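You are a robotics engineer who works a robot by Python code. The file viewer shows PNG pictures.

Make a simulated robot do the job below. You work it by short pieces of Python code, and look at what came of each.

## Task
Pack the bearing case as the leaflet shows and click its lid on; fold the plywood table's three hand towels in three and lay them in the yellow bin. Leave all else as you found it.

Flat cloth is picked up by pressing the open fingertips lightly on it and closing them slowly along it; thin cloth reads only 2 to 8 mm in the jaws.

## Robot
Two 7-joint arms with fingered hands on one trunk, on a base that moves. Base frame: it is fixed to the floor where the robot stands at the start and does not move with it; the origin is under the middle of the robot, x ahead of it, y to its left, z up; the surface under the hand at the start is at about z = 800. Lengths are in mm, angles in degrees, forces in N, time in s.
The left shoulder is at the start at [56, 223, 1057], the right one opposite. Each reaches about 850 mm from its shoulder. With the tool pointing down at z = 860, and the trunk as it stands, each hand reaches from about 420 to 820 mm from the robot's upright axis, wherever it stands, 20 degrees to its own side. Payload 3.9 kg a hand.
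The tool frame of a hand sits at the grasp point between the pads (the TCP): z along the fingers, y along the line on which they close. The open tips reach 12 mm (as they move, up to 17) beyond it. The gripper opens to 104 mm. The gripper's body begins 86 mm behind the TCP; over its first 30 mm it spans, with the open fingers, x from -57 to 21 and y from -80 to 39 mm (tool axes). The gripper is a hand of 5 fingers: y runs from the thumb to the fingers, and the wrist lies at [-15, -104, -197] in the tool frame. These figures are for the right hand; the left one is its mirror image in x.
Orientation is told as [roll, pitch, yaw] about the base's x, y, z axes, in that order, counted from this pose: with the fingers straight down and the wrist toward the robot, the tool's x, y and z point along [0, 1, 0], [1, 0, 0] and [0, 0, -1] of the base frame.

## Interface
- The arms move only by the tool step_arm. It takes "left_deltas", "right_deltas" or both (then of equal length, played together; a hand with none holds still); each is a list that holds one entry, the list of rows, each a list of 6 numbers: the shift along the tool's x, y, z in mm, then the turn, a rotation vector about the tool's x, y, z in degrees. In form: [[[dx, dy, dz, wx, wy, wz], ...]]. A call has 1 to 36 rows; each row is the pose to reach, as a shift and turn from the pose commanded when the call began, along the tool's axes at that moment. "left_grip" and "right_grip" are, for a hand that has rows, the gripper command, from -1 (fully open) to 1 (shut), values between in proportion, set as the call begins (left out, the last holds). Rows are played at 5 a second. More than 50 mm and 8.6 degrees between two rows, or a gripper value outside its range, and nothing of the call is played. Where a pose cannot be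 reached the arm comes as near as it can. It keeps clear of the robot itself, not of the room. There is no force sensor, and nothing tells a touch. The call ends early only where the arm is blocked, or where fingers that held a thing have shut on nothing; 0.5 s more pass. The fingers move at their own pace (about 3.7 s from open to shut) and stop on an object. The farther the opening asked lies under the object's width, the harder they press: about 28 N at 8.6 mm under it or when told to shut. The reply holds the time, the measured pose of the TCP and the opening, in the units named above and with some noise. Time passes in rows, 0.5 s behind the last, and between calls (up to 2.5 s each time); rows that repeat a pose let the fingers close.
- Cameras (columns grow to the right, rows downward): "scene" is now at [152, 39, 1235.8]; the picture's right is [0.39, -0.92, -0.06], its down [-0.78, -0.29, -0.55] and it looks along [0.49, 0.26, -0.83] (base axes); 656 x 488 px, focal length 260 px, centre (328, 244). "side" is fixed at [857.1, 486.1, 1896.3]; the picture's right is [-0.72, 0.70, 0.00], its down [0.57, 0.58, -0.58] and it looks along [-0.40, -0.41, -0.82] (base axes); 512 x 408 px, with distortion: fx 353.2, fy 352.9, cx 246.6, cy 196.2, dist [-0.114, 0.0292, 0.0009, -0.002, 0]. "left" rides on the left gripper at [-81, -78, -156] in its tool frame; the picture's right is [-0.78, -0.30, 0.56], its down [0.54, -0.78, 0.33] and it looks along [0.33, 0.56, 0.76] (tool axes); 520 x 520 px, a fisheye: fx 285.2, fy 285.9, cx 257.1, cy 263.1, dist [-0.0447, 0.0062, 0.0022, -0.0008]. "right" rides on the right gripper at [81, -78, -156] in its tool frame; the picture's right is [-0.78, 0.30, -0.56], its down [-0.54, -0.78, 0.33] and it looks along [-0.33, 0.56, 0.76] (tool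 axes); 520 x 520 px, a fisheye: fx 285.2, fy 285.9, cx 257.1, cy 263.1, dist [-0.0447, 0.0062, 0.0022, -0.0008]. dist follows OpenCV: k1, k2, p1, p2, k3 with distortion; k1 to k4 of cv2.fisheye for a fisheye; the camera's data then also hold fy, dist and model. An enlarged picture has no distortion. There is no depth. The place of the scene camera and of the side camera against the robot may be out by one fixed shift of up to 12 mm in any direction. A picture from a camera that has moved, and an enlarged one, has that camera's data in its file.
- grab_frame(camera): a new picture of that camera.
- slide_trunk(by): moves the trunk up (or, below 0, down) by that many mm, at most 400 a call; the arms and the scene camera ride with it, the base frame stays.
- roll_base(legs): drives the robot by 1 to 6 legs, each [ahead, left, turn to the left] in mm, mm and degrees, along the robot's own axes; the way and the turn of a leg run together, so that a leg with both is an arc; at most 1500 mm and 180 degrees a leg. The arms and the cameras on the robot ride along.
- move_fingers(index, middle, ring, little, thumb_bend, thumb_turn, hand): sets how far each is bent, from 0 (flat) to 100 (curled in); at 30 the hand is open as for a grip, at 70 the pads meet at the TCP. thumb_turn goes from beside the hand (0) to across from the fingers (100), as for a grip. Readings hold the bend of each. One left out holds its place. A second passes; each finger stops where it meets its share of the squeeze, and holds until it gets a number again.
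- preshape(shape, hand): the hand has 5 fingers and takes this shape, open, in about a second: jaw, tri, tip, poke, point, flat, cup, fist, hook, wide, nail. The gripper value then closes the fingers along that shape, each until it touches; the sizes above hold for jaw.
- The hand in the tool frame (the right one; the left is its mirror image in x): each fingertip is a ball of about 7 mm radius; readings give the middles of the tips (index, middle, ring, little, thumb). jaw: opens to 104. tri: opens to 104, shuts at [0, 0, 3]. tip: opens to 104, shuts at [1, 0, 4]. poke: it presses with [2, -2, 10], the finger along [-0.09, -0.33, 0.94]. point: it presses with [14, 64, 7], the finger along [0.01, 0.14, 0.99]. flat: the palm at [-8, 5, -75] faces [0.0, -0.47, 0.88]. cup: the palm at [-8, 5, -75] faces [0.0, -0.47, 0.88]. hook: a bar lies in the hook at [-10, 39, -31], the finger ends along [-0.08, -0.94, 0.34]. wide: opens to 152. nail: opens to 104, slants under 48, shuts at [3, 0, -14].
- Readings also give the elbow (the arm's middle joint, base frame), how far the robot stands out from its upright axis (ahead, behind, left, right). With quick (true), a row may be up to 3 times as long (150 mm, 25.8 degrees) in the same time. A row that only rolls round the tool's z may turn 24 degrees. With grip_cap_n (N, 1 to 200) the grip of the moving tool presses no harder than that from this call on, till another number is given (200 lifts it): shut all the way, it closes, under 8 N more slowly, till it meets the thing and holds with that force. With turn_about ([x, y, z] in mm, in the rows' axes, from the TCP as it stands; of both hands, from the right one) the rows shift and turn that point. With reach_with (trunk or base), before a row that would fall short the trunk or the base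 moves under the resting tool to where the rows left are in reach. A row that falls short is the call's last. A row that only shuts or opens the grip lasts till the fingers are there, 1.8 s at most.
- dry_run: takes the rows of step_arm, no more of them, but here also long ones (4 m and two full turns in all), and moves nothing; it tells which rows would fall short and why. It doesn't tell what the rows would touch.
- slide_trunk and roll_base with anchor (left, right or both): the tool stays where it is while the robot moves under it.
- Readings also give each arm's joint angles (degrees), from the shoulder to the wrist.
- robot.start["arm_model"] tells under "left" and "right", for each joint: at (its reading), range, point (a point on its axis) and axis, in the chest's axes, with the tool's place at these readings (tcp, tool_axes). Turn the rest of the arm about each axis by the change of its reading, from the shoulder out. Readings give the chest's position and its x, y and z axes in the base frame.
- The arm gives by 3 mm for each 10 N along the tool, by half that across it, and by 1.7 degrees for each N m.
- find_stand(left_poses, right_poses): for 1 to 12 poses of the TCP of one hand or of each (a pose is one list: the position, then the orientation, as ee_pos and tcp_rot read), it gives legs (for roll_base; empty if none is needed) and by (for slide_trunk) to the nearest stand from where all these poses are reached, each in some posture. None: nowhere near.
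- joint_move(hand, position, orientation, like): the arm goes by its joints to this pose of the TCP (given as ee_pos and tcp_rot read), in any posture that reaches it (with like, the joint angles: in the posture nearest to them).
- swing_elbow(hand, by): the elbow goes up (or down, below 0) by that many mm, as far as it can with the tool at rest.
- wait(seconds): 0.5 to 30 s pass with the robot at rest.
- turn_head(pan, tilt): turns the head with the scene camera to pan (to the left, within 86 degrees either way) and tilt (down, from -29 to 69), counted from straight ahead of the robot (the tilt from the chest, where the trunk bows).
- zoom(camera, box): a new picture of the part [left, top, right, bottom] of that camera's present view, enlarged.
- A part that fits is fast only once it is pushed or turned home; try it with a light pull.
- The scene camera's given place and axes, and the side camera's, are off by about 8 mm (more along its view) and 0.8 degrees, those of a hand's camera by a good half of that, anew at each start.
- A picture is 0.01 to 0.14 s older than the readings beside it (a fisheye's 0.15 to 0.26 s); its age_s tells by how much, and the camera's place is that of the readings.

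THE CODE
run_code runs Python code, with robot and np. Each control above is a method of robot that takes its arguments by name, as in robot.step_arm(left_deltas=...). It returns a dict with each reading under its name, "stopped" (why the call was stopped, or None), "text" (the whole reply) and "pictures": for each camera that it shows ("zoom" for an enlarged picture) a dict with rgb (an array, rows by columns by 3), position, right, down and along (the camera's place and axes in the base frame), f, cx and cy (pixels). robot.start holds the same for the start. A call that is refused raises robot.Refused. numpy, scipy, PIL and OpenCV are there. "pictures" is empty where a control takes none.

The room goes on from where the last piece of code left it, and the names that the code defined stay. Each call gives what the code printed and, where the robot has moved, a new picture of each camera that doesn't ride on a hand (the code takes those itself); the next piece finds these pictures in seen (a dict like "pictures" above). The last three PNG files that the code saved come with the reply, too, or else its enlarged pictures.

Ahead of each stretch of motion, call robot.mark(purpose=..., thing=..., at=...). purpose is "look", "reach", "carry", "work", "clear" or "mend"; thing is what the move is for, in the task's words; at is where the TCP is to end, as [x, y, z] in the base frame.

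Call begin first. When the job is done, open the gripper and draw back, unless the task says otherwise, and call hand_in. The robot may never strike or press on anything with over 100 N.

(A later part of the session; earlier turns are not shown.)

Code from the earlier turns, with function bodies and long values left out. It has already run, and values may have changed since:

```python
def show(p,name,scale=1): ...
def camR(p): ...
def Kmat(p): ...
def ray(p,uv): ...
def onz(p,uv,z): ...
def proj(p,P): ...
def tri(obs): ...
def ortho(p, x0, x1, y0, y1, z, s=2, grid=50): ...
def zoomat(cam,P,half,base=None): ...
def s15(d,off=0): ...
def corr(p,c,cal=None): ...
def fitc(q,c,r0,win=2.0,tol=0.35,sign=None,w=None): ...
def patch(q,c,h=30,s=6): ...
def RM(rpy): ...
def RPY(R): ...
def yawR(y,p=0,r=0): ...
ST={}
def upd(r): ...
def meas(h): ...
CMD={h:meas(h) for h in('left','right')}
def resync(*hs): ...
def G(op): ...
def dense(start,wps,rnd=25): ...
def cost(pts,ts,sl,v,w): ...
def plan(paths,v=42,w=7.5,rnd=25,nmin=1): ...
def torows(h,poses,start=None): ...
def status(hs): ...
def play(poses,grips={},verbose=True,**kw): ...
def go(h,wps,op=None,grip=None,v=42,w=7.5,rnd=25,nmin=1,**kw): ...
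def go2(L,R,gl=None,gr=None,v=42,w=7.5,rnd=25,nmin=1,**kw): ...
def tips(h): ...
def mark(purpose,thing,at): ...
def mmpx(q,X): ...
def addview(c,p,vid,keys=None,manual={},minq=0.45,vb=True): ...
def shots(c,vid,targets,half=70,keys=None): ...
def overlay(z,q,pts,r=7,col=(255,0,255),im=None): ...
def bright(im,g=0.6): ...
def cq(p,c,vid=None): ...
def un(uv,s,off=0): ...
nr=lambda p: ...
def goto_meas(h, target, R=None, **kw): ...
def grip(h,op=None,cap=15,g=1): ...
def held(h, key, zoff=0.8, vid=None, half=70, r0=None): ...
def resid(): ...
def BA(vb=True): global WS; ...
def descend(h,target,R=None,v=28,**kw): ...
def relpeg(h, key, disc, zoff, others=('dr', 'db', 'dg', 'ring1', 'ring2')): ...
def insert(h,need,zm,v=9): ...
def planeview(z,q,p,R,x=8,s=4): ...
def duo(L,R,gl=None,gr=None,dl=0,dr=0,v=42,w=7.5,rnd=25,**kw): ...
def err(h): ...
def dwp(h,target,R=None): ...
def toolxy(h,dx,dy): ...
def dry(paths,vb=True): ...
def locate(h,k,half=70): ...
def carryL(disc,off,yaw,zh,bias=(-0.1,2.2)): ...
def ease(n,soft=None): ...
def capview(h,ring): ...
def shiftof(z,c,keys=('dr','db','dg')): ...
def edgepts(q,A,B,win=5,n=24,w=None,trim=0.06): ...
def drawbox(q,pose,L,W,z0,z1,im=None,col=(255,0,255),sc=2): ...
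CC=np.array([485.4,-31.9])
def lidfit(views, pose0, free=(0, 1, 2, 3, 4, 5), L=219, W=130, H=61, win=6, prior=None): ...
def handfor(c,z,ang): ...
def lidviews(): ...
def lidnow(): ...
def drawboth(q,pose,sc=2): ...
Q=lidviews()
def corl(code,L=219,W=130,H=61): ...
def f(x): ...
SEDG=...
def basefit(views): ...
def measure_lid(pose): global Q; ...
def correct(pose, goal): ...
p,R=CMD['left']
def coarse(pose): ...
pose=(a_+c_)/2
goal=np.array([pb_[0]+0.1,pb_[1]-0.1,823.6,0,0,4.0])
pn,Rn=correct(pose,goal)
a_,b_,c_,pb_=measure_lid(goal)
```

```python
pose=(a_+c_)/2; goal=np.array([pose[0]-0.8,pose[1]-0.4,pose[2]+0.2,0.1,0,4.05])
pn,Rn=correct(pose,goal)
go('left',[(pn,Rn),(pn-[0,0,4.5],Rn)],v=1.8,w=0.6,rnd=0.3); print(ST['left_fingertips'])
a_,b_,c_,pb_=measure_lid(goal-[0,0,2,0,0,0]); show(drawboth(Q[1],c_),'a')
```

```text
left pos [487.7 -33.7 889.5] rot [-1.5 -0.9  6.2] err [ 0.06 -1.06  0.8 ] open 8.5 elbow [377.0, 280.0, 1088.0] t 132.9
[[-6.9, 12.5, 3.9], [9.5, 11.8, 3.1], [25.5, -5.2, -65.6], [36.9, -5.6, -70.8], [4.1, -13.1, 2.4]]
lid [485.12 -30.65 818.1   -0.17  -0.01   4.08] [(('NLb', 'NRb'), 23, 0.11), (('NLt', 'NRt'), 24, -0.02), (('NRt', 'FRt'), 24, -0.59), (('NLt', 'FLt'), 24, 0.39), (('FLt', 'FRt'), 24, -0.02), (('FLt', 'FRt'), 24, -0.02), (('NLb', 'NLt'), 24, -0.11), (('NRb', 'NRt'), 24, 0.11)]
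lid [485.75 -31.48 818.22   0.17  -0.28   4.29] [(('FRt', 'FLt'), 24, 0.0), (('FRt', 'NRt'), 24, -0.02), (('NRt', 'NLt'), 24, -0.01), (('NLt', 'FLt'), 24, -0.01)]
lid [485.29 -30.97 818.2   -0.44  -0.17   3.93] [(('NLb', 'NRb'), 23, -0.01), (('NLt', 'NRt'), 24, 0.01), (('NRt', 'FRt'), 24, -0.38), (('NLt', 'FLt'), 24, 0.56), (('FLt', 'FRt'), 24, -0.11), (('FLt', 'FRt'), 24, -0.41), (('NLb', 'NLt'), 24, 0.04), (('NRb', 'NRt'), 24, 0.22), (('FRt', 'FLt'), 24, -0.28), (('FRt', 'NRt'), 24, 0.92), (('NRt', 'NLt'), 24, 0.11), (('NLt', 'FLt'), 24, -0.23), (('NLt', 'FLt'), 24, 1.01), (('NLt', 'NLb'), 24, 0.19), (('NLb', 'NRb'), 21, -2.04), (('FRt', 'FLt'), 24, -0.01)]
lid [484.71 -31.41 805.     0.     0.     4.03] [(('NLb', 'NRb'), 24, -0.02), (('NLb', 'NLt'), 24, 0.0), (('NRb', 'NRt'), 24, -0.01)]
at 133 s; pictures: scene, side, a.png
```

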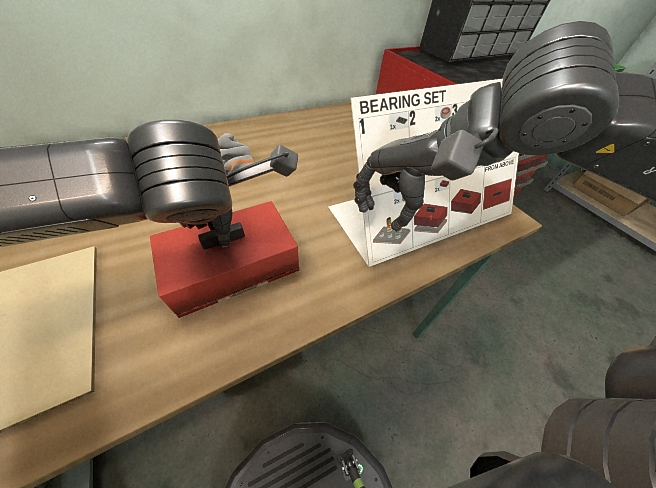

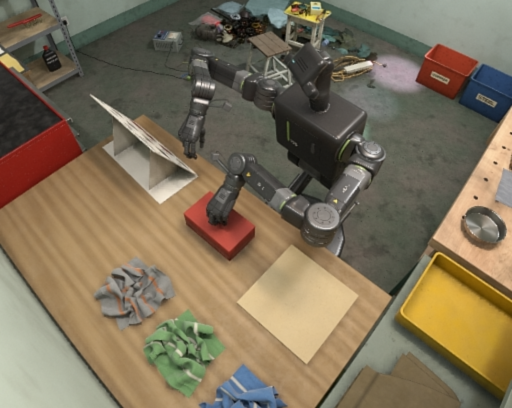

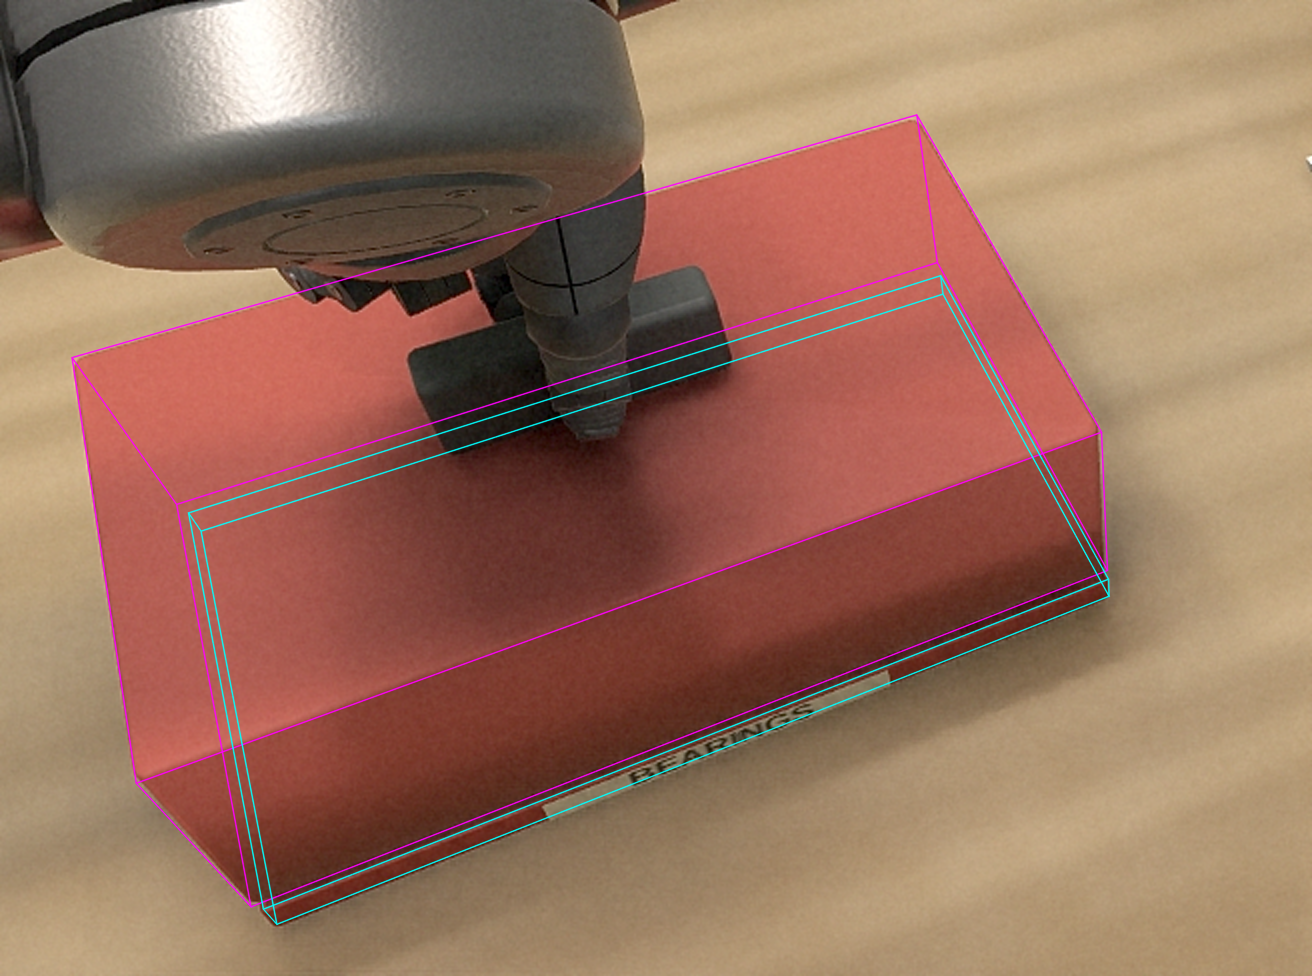

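```python
mark('work','lid',[487.7,-33.7,884])
p,R=CMD['left']; p_free=p.copy()
go('left',[(p-[0,0,18],R)],v=4); print(ST['left_fingertips'])
a_,b_,c_,pb_=measure_lid(np.array([485.1,-31,814.5,0,0,4])); show(bright(Q[1]['rgb'],0.6),'a',2)
z=zoomat('right',(430,-100,815),45); show(bright(z['rgb'],0.6),'b',1.5)
```

```text
left pos [487.6 -34.3 884.8] rot [-1.9 -1.3  6.2] err [-0.04 -1.66 14.1 ] open 9.2 elbow [378.0, 280.0, 1083.0] t 134.6
[[-6.9, 12.5, 3.9], [9.5, 11.8, 3.1], [25.5, -5.2, -65.6], [36.9, -5.6, -70.8], [4.7, -11.7, 2.7]]
lid [485.34 -31.04 814.29   0.12  -0.22   3.89] [(('NLb', 'NRb'), 24, -0.0), (('NLt', 'NRt'), 24, -0.02), (('NRt', 'FRt'), 24, -0.56), (('NLt', 'FLt'), 24, 0.38), (('FLt', 'FRt'), 24, -0.0), (('FLt', 'FRt'), 24, -0.01), (('NLb', 'NLt'), 24, -0.14), (('NRb', 'NRt'), 24, 0.14)]
lid [485.89 -31.78 814.26   0.45  -0.26   4.02] [(('FRt', 'FLt'), 24, 0.01), (('FRt', 'NRt'), 24, -0.02), (('NRt', 'NLt'), 24, 0.07), (('NLt', 'FLt'), 24, -0.01)]
lid [485.41 -31.42 814.49  -0.17  -0.32   3.66] [(('NLb', 'NRb'), 24, -0.12), (('NLt', 'NRt'), 24, -0.01), (('NRt', 'FRt'), 24, -0.27), (('NLt', 'FLt'), 24, 0.59), (('FLt', 'FRt'), 24, -0.13), (('FLt', 'FRt'), 24, -0.4), (('NLb', 'NLt'), 24, 0.01), (('NRb', 'NRt'), 24, 0.27), (('FRt', 'FLt'), 24, -0.02), (('FRt', 'NRt'), 24, 0.69), (('NRt', 'NLt'), 24, 0.08), (('NLt', 'FLt'), 24, -0.0), (('NLt', 'FLt'), 24, 1.12), (('NLt', 'NLb'), 24, 0.18), (('NLb', 'NRb'), 24, -0.9), (('FRt', 'FLt'), 24, -0.36)]
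lid [484.66 -31.44 805.     0.     0.     4.02] [(('NLb', 'NRb'), 24, -0.0), (('NLb', 'NLt'), 24, -0.01), (('NRb', 'NRt'), 24, -0.0)]
at 135 s; pictures: scene, side, a.png, b.png
```

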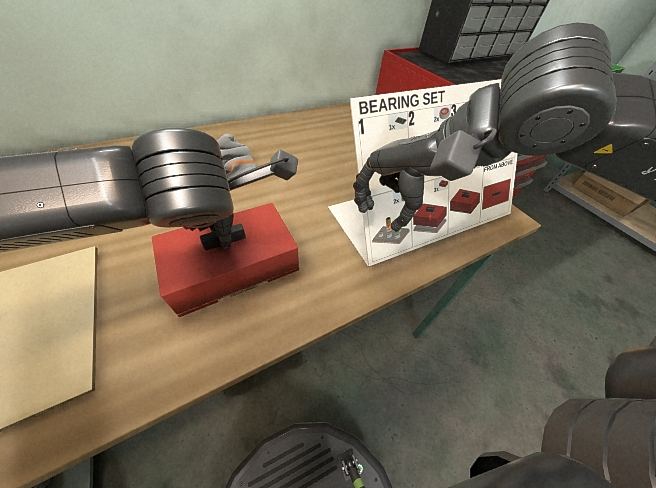

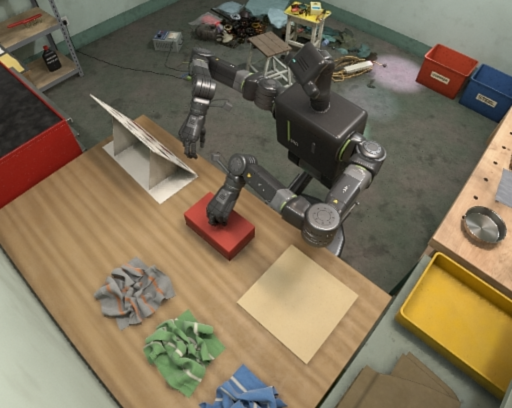

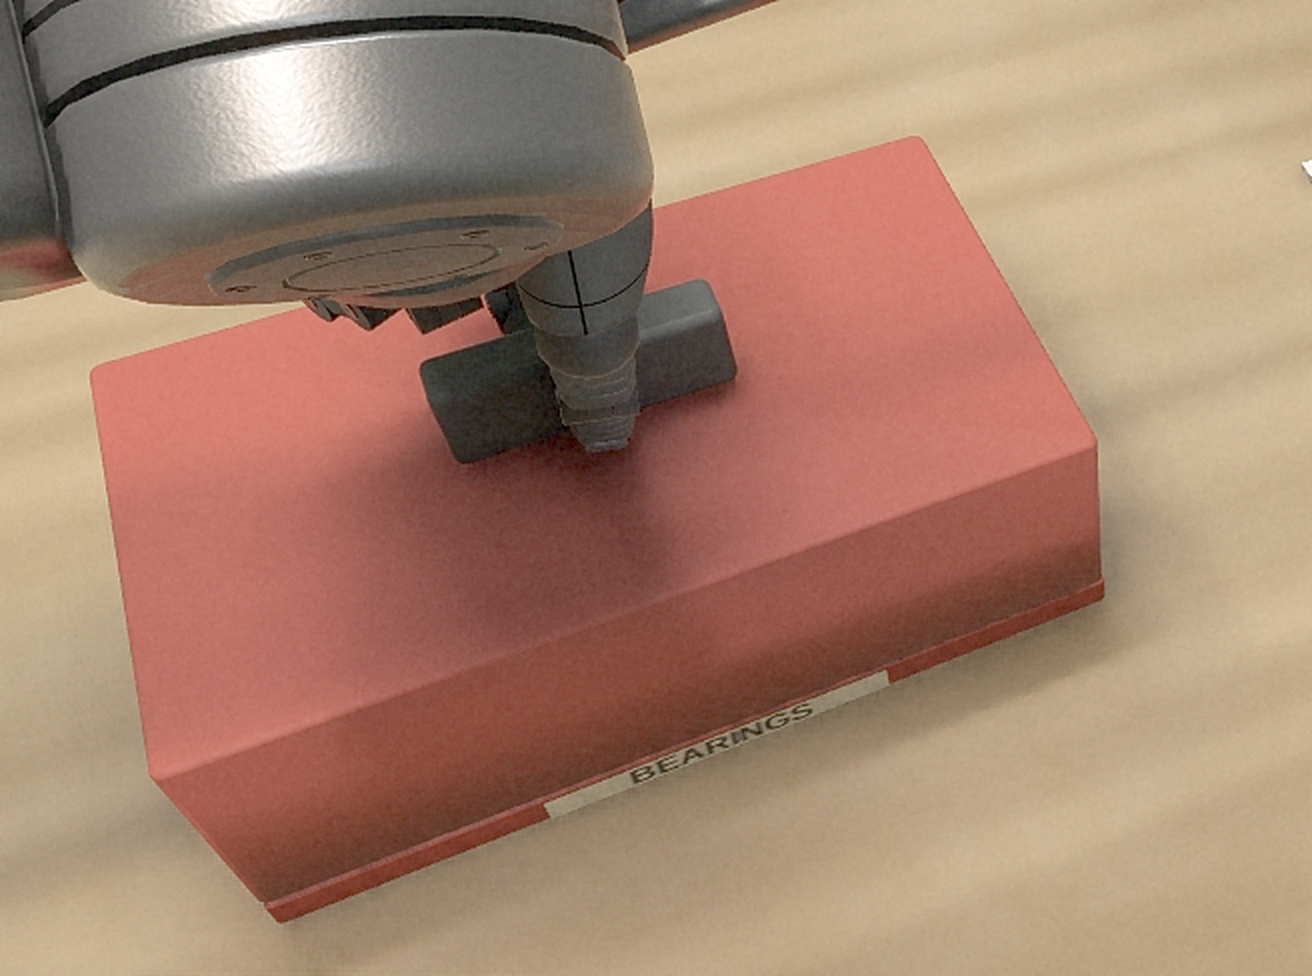

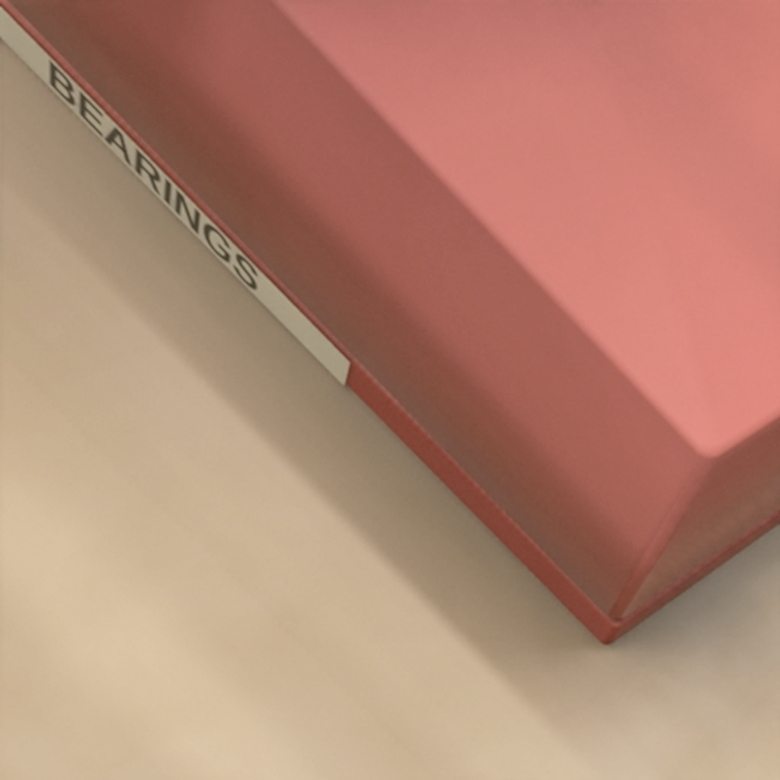

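```python
p,R=CMD['left']
go('left',[((p[0],p[1],887.3),R)],v=7); print(ST['left_fingertips'])
a_,b_,c_,pb_=measure_lid(np.array([485.1,-31,815.5,0,0,4])); show(bright(Q[1]['rgb'],0.6),'a',2)
z=zoomat('right',(430,-100,815),45); show(bright(z['rgb'],0.6),'b',1.5)
```

```text
left pos [487.5 -33.7 889.1] rot [-1.5 -0.9  6.1] err [-0.14 -1.06  1.8 ] open 9.2 elbow [378.0, 280.0, 1085.0] t 135.9
[[-6.9, 12.5, 3.9], [9.5, 11.8, 3.1], [25.5, -5.2, -65.6], [36.9, -5.6, -70.8], [3.8, -12.2, 2.1]]
lid [484.68 -30.54 817.36   0.11  -0.31   4.31] [(('NLb', 'NRb'), 24, -0.95), (('NLt', 'NRt'), 24, 0.01), (('NRt', 'FRt'), 24, -0.57), (('NLt', 'FLt'), 24, 0.38), (('FLt', 'FRt'), 24, -0.0), (('FLt', 'FRt'), 24, -0.02), (('NLb', 'NLt'), 24, -0.18), (('NRb', 'NRt'), 24, 0.21)]
lid [486.16 -32.54 818.02  -0.3   -0.72   4.6 ] [(('FRt', 'FLt'), 24, 0.01), (('FRt', 'NRt'), 24, 0.04), (('NRt', 'NLt'), 24, -0.04), (('NLt', 'FLt'), 24, 0.01)]
lid [485.12 -30.8  817.31  -0.22  -0.48   4.11] [(('NLb', 'NRb'), 24, -1.0), (('NLt', 'NRt'), 24, -0.08), (('NRt', 'FRt'), 24, -0.53), (('NLt', 'FLt'), 24, 0.51), (('FLt', 'FRt'), 24, -0.13), (('FLt', 'FRt'), 24, -0.5), (('NLb', 'NLt'), 24, 0.01), (('NRb', 'NRt'), 24, 0.1), (('FRt', 'FLt'), 24, -1.55), (('FRt', 'NRt'), 24, 1.51), (('NRt', 'NLt'), 24, -0.18), (('NLt', 'FLt'), 24, -1.04), (('NLt', 'FLt'), 24, 0.27), (('NLt', 'NLb'), 24, 0.13), (('NLb', 'NRb'), 21, -0.95), (('FRt', 'FLt'), 24, -0.25)]
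lid [484.69 -31.35 805.     0.     0.     4.05] [(('NLb', 'NRb'), 24, -0.01), (('NLb', 'NLt'), 24, 0.0), (('NRb', 'NRt'), 24, -0.0)]
at 136 s; pictures: scene, side, a.png, b.png
```

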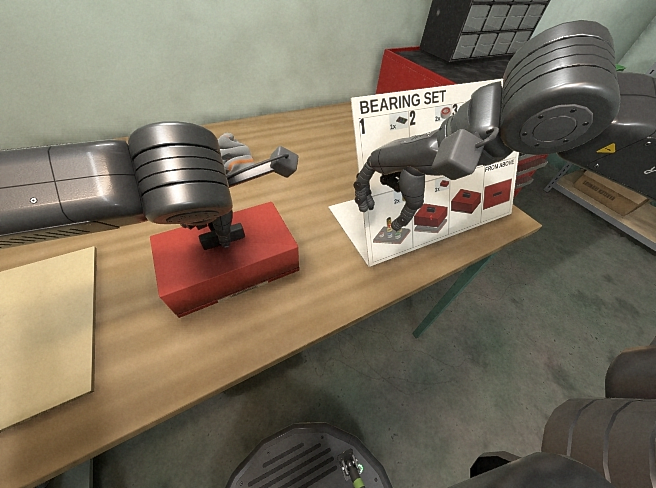

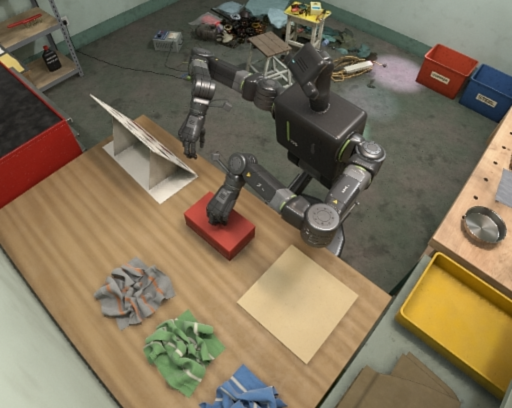

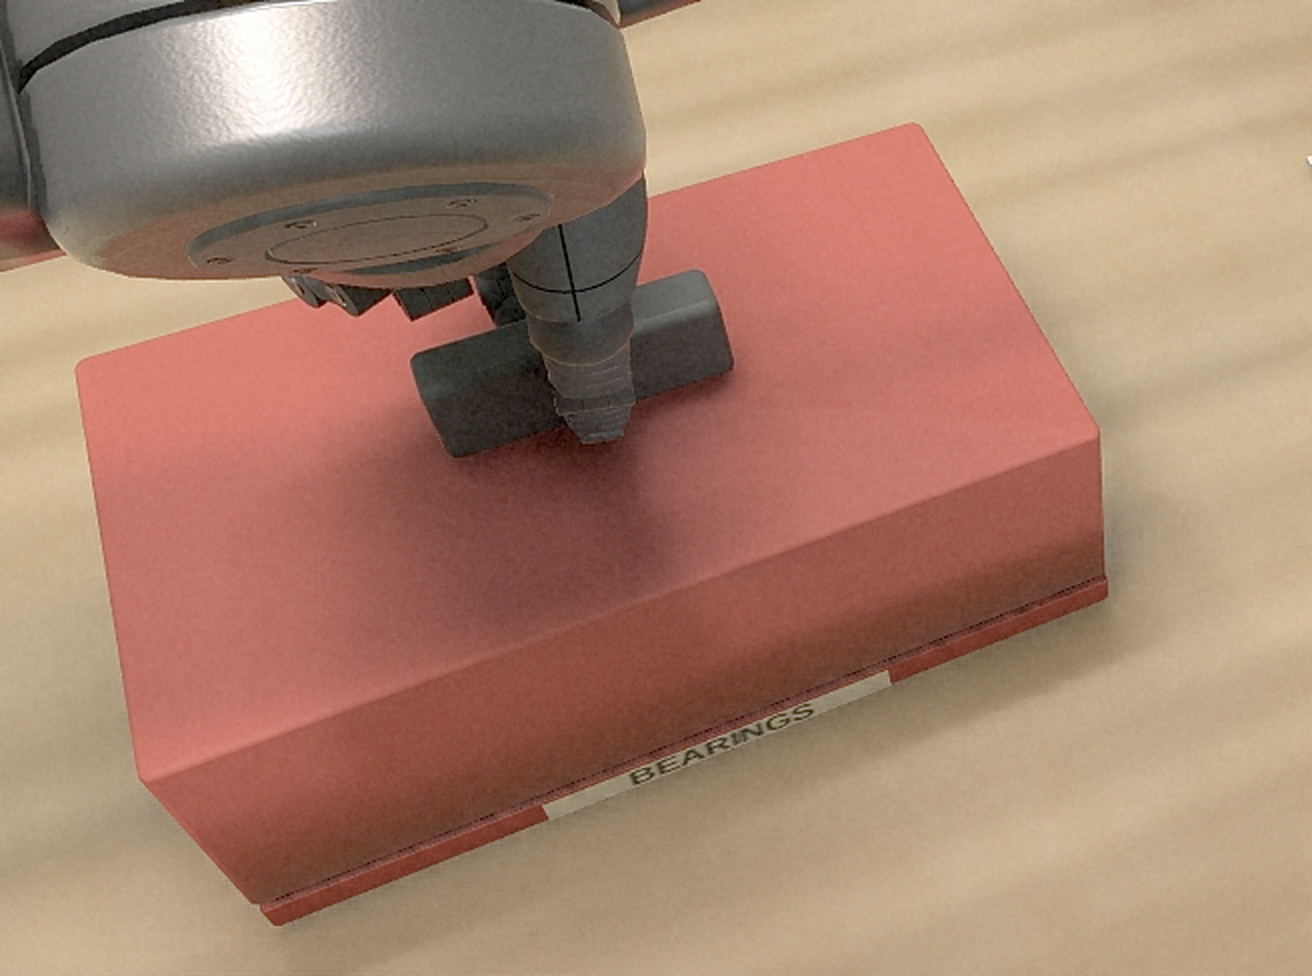

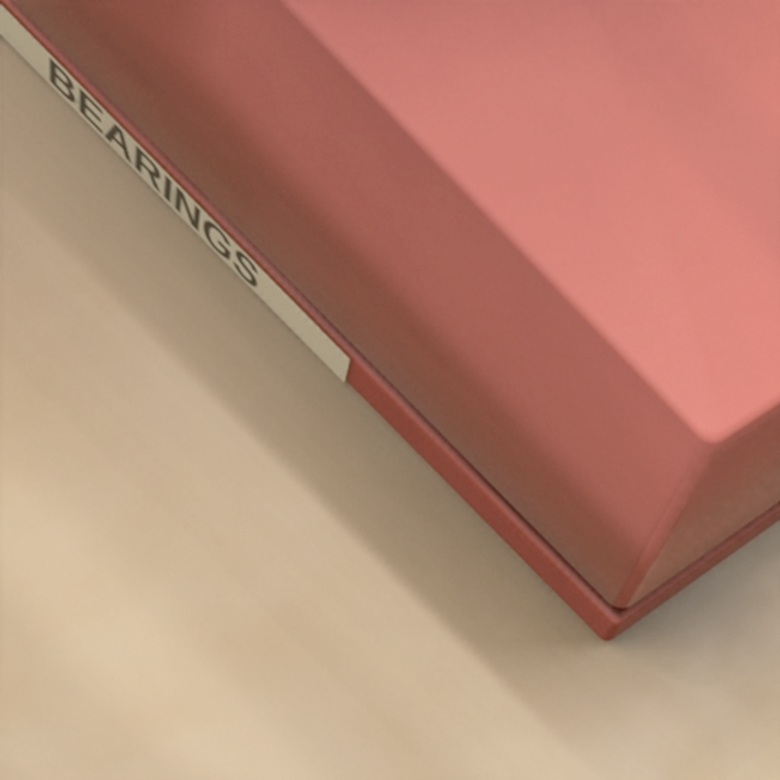

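```python
mark('mend','lid',[487.3,-33.7,899])
p,R=CMD['left']
go('left',[((p[0]-0.5,p[1],897.3),R)],v=4); print(ST['left_fingertips'])
a_,b_,c_,pb_=measure_lid(np.array([484.7,-31,827.3,0,0,4])); show(drawboth(Q[1],c_),'a')
```

```text
left pos [486.2 -33.9 898.9] rot [-1.5 -0.9  6.2] err [-0.94 -1.26  1.6 ] open 9.2 elbow [377.0, 280.0, 1093.0] t 137.2
[[-6.9, 12.5, 3.9], [9.5, 11.8, 3.1], [25.5, -5.2, -65.6], [36.9, -5.6, -70.8], [3.8, -12.2, 2.1]]
lid [483.02 -30.37 827.85   0.56   0.3    4.97] [(('NLb', 'NRb'), 24, -0.0), (('NLt', 'NRt'), 24, -0.02), (('NRt', 'FRt'), 24, -0.58), (('NLt', 'FLt'), 24, 0.36), (('FLt', 'FRt'), 24, -0.01), (('FLt', 'FRt'), 24, -0.02), (('NLb', 'NLt'), 24, -0.1), (('NRb', 'NRt'), 24, 0.14)]
lid [483.76 -31.27 828.06   0.83   0.16   5.23] [(('FRt', 'FLt'), 24, -0.0), (('FRt', 'NRt'), 24, 0.01), (('NRt', 'NLt'), 24, 0.21), (('NLt', 'FLt'), 24, -0.0)]
lid [483.35 -30.39 827.62   0.58   0.16   5.02] [(('NLb', 'NRb'), 24, 0.01), (('NLt', 'NRt'), 24, -0.0), (('NRt', 'FRt'), 24, -0.6), (('NLt', 'FLt'), 24, 0.48), (('FLt', 'FRt'), 24, -0.11), (('FLt', 'FRt'), 24, -0.14), (('NLb', 'NLt'), 24, 0.08), (('NRb', 'NRt'), 24, 0.13), (('FRt', 'FLt'), 24, -0.54), (('FRt', 'NRt'), 24, 1.12), (('NRt', 'NLt'), 24, 0.43), (('NLt', 'FLt'), 24, -0.3), (('NLt', 'FLt'), 24, 0.5), (('NLt', 'NLb'), 24, 0.08), (('NLb', 'NRb'), 24, -2.29), (('FRt', 'FLt'), 24, 0.01)]
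lid [484.51 -31.42 805.     0.     0.     4.03] [(('NLb', 'NRb'), 24, -0.01), (('NLb', 'NLt'), 24, -0.01), (('NRb', 'NRt'), 24, -0.0)]
at 137 s; pictures: scene, side, a.png
```

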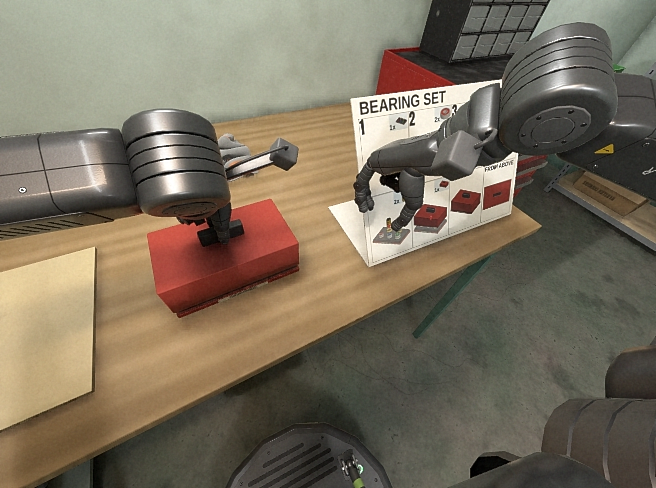

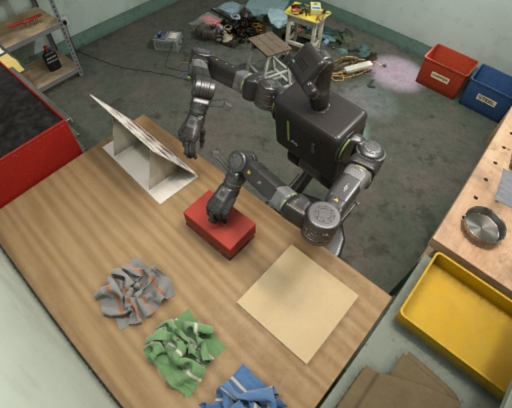

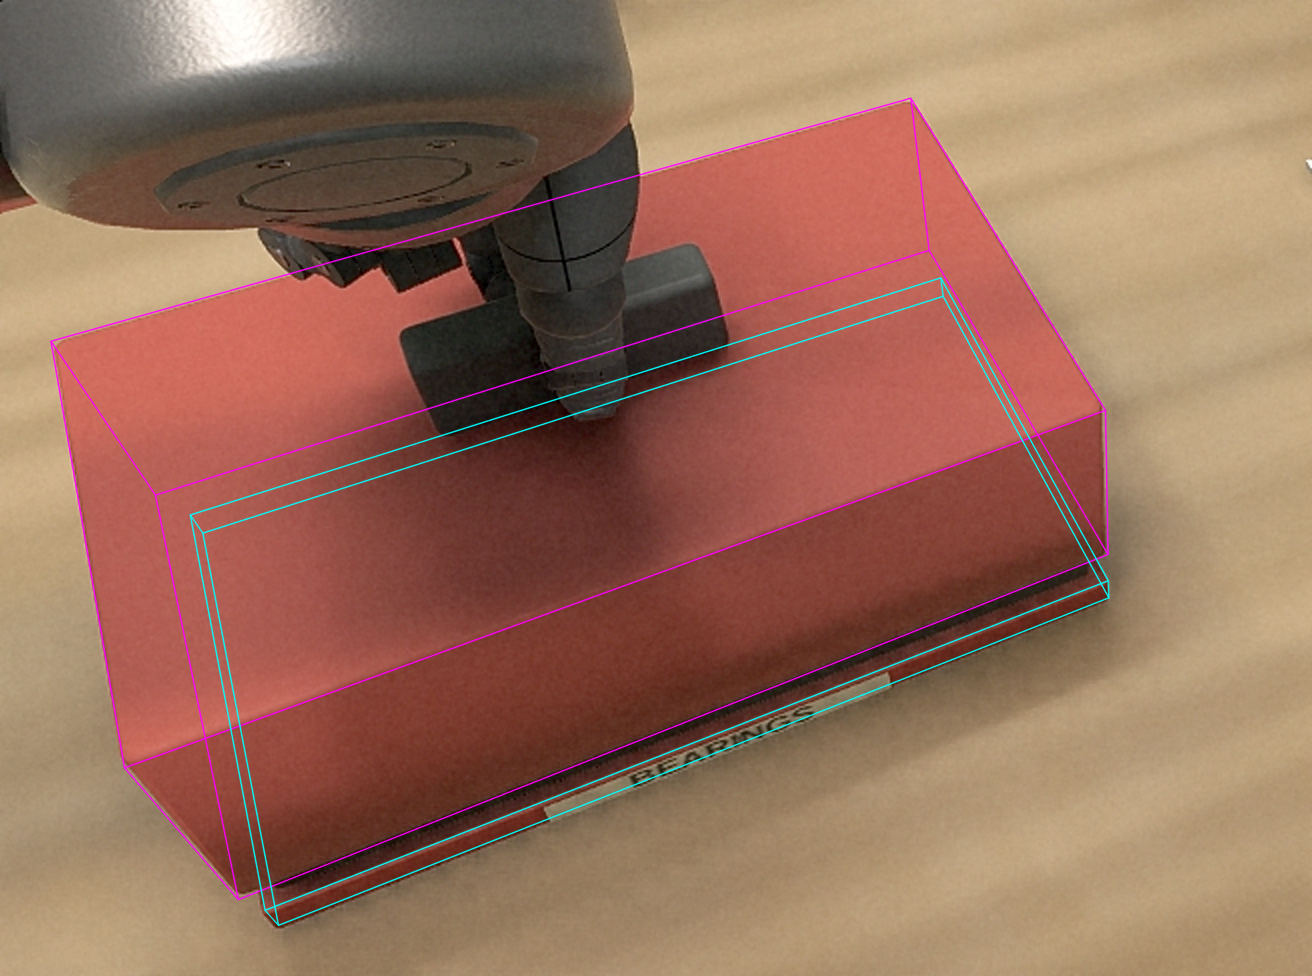

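```python
pose=(a_+c_)/2; goal=np.array([484.5,-31.2,825,0.1,0,4.1])
pn,Rn=correct(pose,goal); print(pn,RPY(Rn))
go('left',[(pn,Rn),(pn-[0,0,6],Rn)],v=2.2,w=0.6,rnd=0.5); print(ST['left_fingertips'])
a_,b_,c_,pb_=measure_lid(goal-[0,0,5,0,0,0]); show(bright(Q[1]['rgb'],0.6),'a',1.5)
```

```text
[488.1  -32.98 894.6 ] [-2.1  -1.01  5.25]
left pos [487.6 -34.3 889.5] rot [-2.1 -1.   5.5] err [-0.5  -1.32  0.9 ] open 9.2 elbow [377.0, 283.0, 1086.0] t 138.9
[[-6.9, 12.5, 3.9], [9.5, 11.8, 3.1], [25.5, -5.2, -65.6], [36.9, -5.6, -70.8], [3.8, -12.2, 2.1]]
lid [485.11 -31.53 818.25  -0.19  -0.16   4.19] [(('NLb', 'NRb'), 22, 0.01), (('NLt', 'NRt'), 23, -0.01), (('NRt', 'FRt'), 24, -0.65), (('NLt', 'FLt'), 24, 0.39), (('FLt', 'FRt'), 24, 0.0), (('FLt', 'FRt'), 24, 0.0), (('NLb', 'NLt'), 24, -0.13), (('NRb', 'NRt'), 24, 0.15)]
lid [485.82 -32.92 818.64  -0.25  -0.37   4.18] [(('FRt', 'FLt'), 24, 0.0), (('FRt', 'NRt'), 24, 0.01), (('NRt', 'NLt'), 24, 0.09), (('NLt', 'FLt'), 24, -0.02)]
lid [485.41 -32.01 818.47  -0.76  -0.48   3.92] [(('NLb', 'NRb'), 22, -0.25), (('NLt', 'NRt'), 24, 0.01), (('NRt', 'FRt'), 24, -0.34), (('NLt', 'FLt'), 24, 0.53), (('FLt', 'FRt'), 24, -0.0), (('FLt', 'FRt'), 24, -0.82), (('NLb', 'NLt'), 24, -0.0), (('NRb', 'NRt'), 24, 0.23), (('FRt', 'FLt'), 24, -0.3), (('FRt', 'NRt'), 24, 1.24), (('NRt', 'NLt'), 24, -0.16), (('NLt', 'FLt'), 24, -0.25), (('NLt', 'FLt'), 24, 1.54), (('NLt', 'NLb'), 24, 0.06), (('NLb', 'NRb'), 22, -2.33), (('FRt', 'FLt'), 24, -0.01)]
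lid [484.65 -31.41 805.     0.     0.     4.03] [(('NLb', 'NRb'), 24, -0.07), (('NLb', 'NLt'), 24, -0.0), (('NRb', 'NRt'), 24, -0.01)]
at 139 s; pictures: scene, side, a.png
```

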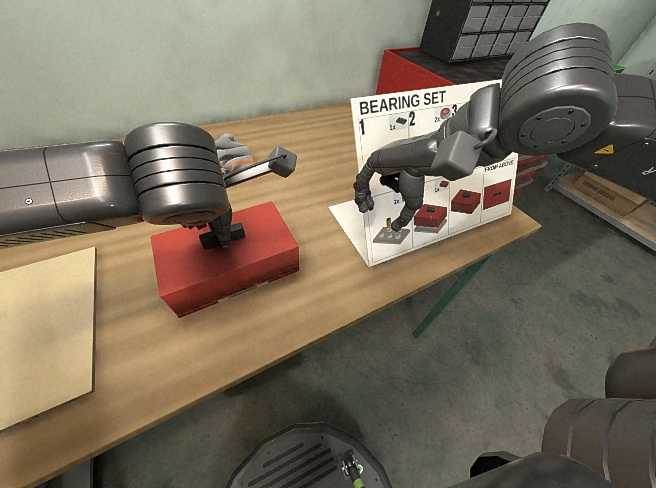

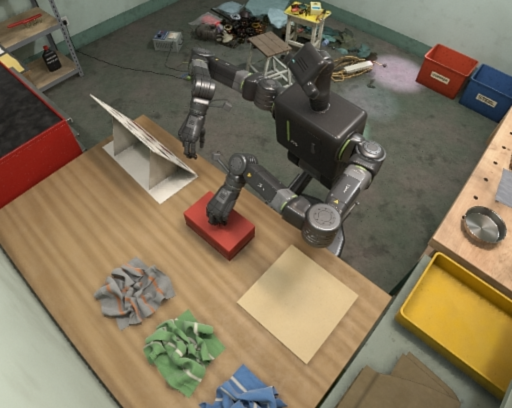

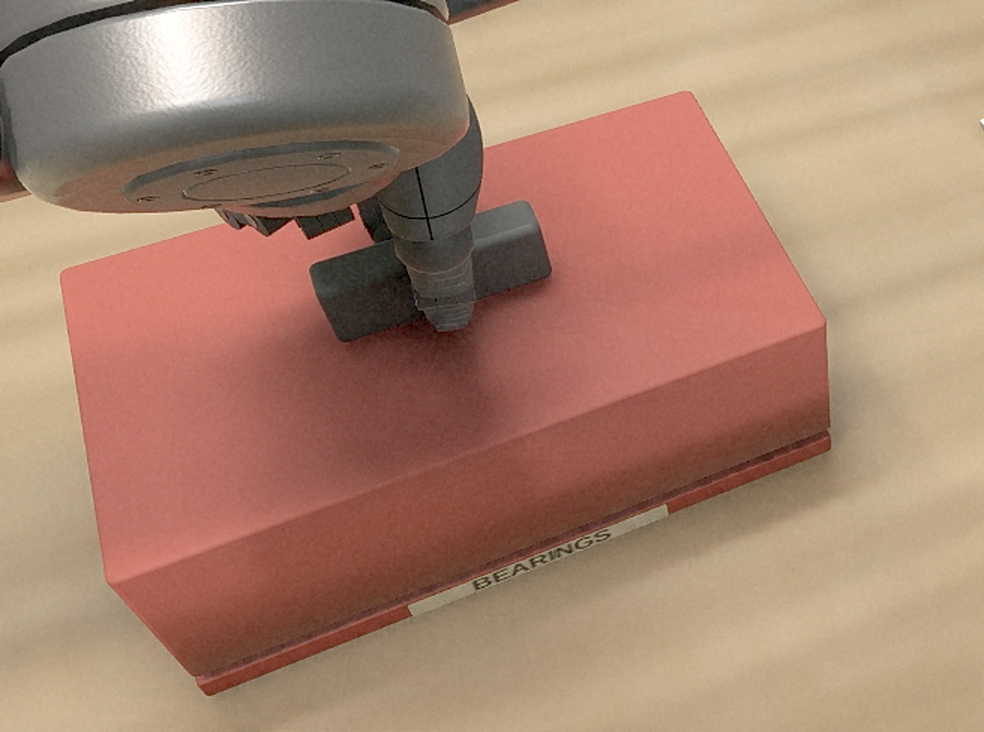

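```python
mark('work','lid',[487.6,-34,884])
def lidz(z0):
    z=zoomat('scene',(CC[0],CC[1],850),95); q=cq(z,'scene')
    a=lidfit([(q,SEDG)],np.array([485.1,-31.2,z0,0,0,4]),L=218,W=129,win=4)
    zz=zoomat('right',(428,-135,815),22); return a,bright(zz['rgb'],0.6)
p,R=CMD['left']
go('left',[((p[0]-0.3,p[1],882.5),R)],v=3)
a1,i1=lidz(815.5)
go('left',[((p[0]-0.3,p[1],865.5),R)],v=3.5,nmin=8); print(ST['left_fingertips'])
a2,i2=lidz(814.3)
show(np.hstack([i1,i2]),'a',1.4)
```

```text
left pos [487.5 -34.2 885.6] rot [-2.1 -1.1  5.5] err [-0.3  -1.22  3.1 ] open 9.2 elbow [377.0, 283.0, 1084.0] t 140.2
lid [485.26 -31.   814.53   0.18  -0.21   4.  ] [(('NLb', 'NRb'), 24, 0.0), (('NLt', 'NRt'), 24, 0.0), (('NRt', 'FRt'), 24, -0.57), (('NLt', 'FLt'), 24, 0.37), (('FLt', 'FRt'), 24, -0.01), (('FLt', 'FRt'), 24, 0.0), (('NLb', 'NLt'), 24, -0.11), (('NRb', 'NRt'), 24, 0.13)]
left pos [487.7 -34.6 883.6] rot [-2.6 -1.6  5.4] err [-0.1  -1.62 18.1 ] open 10.0 elbow [377.0, 283.0, 1080.0] t 141.9
[[-6.9, 12.5, 3.9], [10.1, 12.4, 3.7], [25.5, -5.2, -65.6], [36.9, -5.6, -70.8], [3.2, -12.1, 1.8]]
lid [485.61 -31.25 813.41   0.15  -0.19   3.91] [(('NLb', 'NRb'), 24, 0.1), (('NLt', 'NRt'), 23, -0.11), (('NRt', 'FRt'), 24, -0.52), (('NLt', 'FLt'), 24, 0.45), (('FLt', 'FRt'), 24, -0.11), (('FLt', 'FRt'), 24, -0.14), (('NLb', 'NLt'), 24, -0.09), (('NRb', 'NRt'), 24, 0.12)]
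at 142 s; pictures: scene, side, a.png
```

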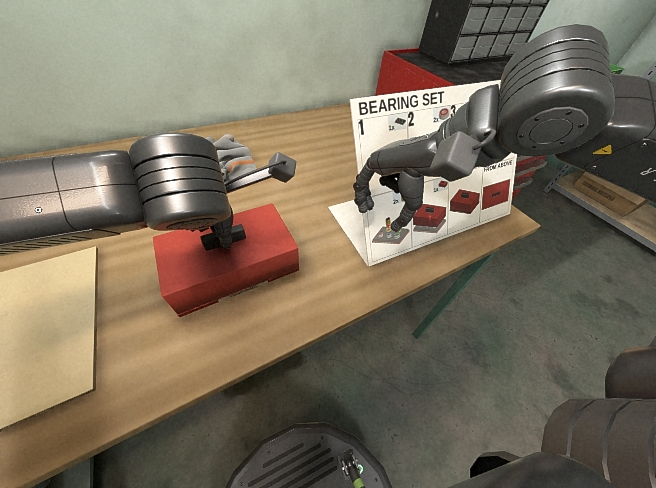

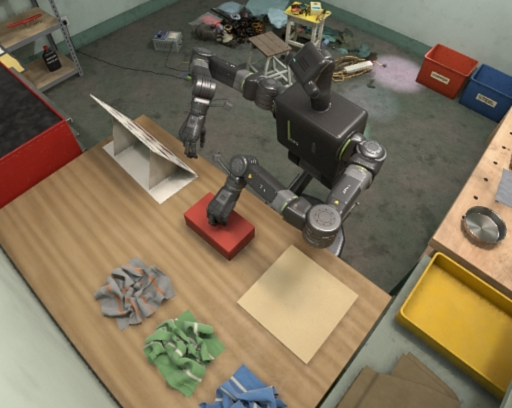

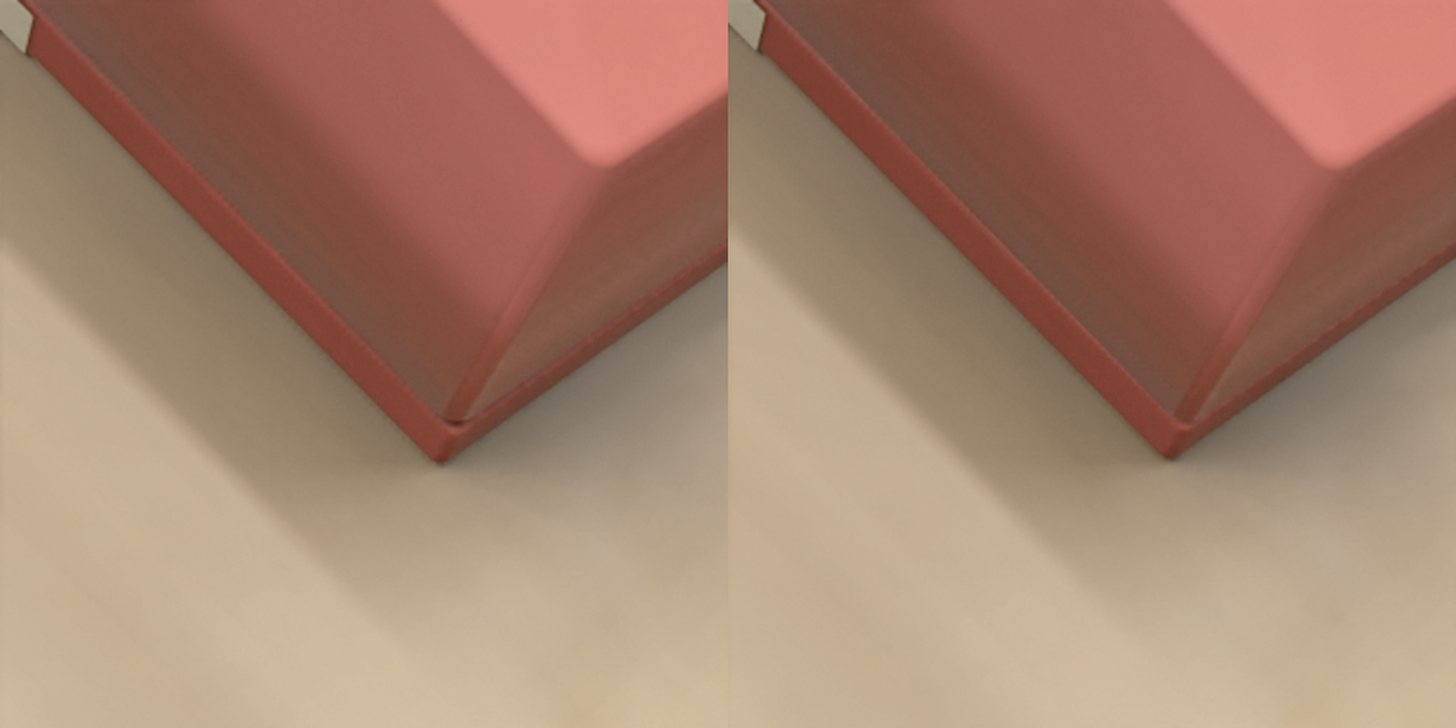

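```python
p,R=CMD['left']
go('left',[((p[0],p[1],884.4),R)],v=4.5); print(ST['left_fingertips'])
a3,i3=lidz(813.8)
show(np.hstack([i2,i3]),'a',1.4)
```

```text
left pos [487.8 -34.3 884.5] rot [-2.  -1.   5.4] err [ 0.   -1.32  0.1 ] open 9.6 elbow [377.0, 282.0, 1085.0] t 143.6
[[-6.9, 12.5, 3.9], [10.9, 12.2, 3.7], [25.5, -5.2, -65.6], [36.9, -5.6, -70.8], [2.3, -13.0, 2.5]]
lid [485.66 -31.26 813.44   0.13  -0.18   3.91] [(('NLb', 'NRb'), 24, 0.11), (('NLt', 'NRt'), 24, -0.02), (('NRt', 'FRt'), 24, -0.53), (('NLt', 'FLt'), 24, 0.44), (('FLt', 'FRt'), 24, -0.1), (('FLt', 'FRt'), 24, -0.07), (('NLb', 'NLt'), 24, -0.09), (('NRb', 'NRt'), 24, 0.12)]
at 144 s; pictures: scene, side, a.png
```

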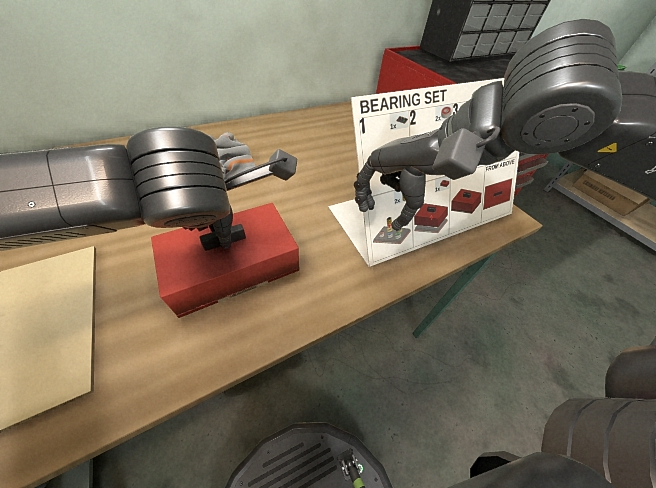

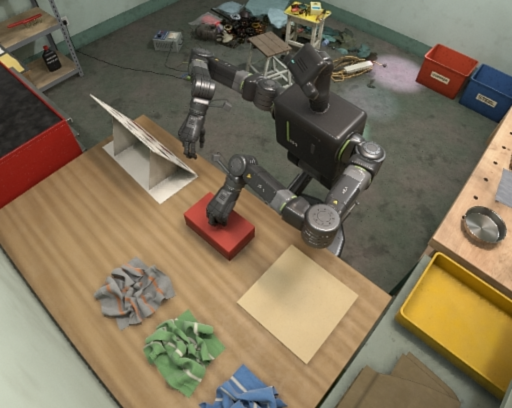

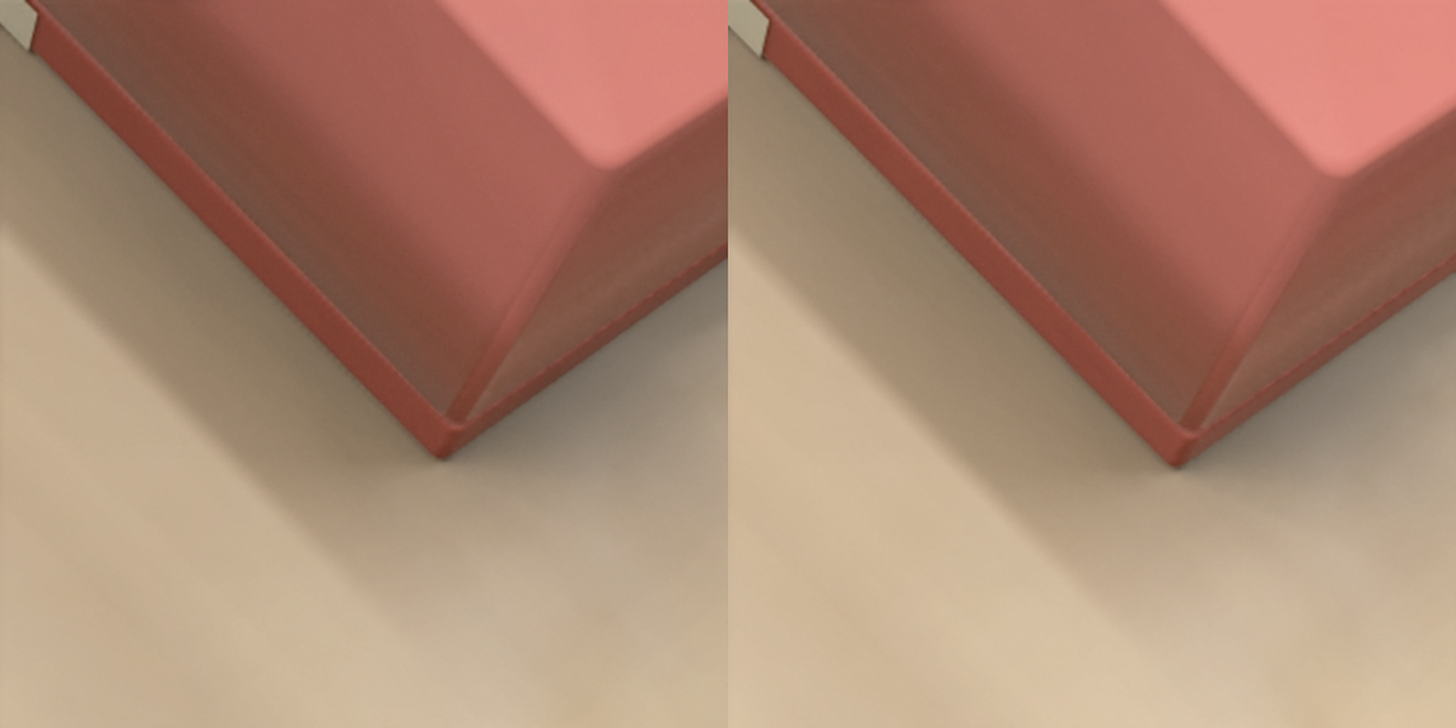

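```python
mark('clear','lid',[500,330,1000])
play({'left':[(CMD['left'][0]-[0,0,1.2],CMD['left'][1])]*4},{'left':G(40)})
p=CMD['left'][0]
go('left',[((p[0],p[1],935),None),((500,330,1000),yawR(-25))],rnd=25)
a4,i4=lidz(813.6)
mark('look','hand towels',[500,330,1000])
r=upd(robot.turn_head(pan=12,tilt=36))
ST.keys()
print(robot.find_stand(left_poses=[[950,100,815,0,0,-20],[650,100,815,0,0,-20]],right_poses=[[950,-180,815,0,0,20],[650,-180,815,0,0,20]]))
```

```text
left pos [487.6 -34.7 884.8] rot [-2.1 -1.   5.4] err [-0.2  -1.72  1.6 ] open 37.4 elbow [377.0, 282.0, 1085.0] t 144.9
left pos [ 499.9  328.  1001.2] rot [  0.2  -0.2 -25.1] err [-0.1 -2.   1.2] open 39.6 elbow [172.0, 529.0, 1079.0] t 148.4
lid [485.79 -31.23 813.3    0.15  -0.2    3.94] [(('NLb', 'NRb'), 24, 0.11), (('NLt', 'NRt'), 24, -0.11), (('NRt', 'FRt'), 24, -0.65), (('NLt', 'FLt'), 24, 0.47), (('FLt', 'FRt'), 24, -0.02), (('FLt', 'FRt'), 24, -0.0), (('NLb', 'NLt'), 24, -0.1), (('NRb', 'NRt'), 24, 0.12)]
{'stopped': None, 'text': 'legs: [[300.0, -150.0, 0.0]]\nby: 100.0', 'legs': [[300.0, -150.0, 0.0]], 'by': 100.0, 'pictures': {}}
at 150 s; pictures: scene, side, 458_zoom.png, 460_zoom.png
```

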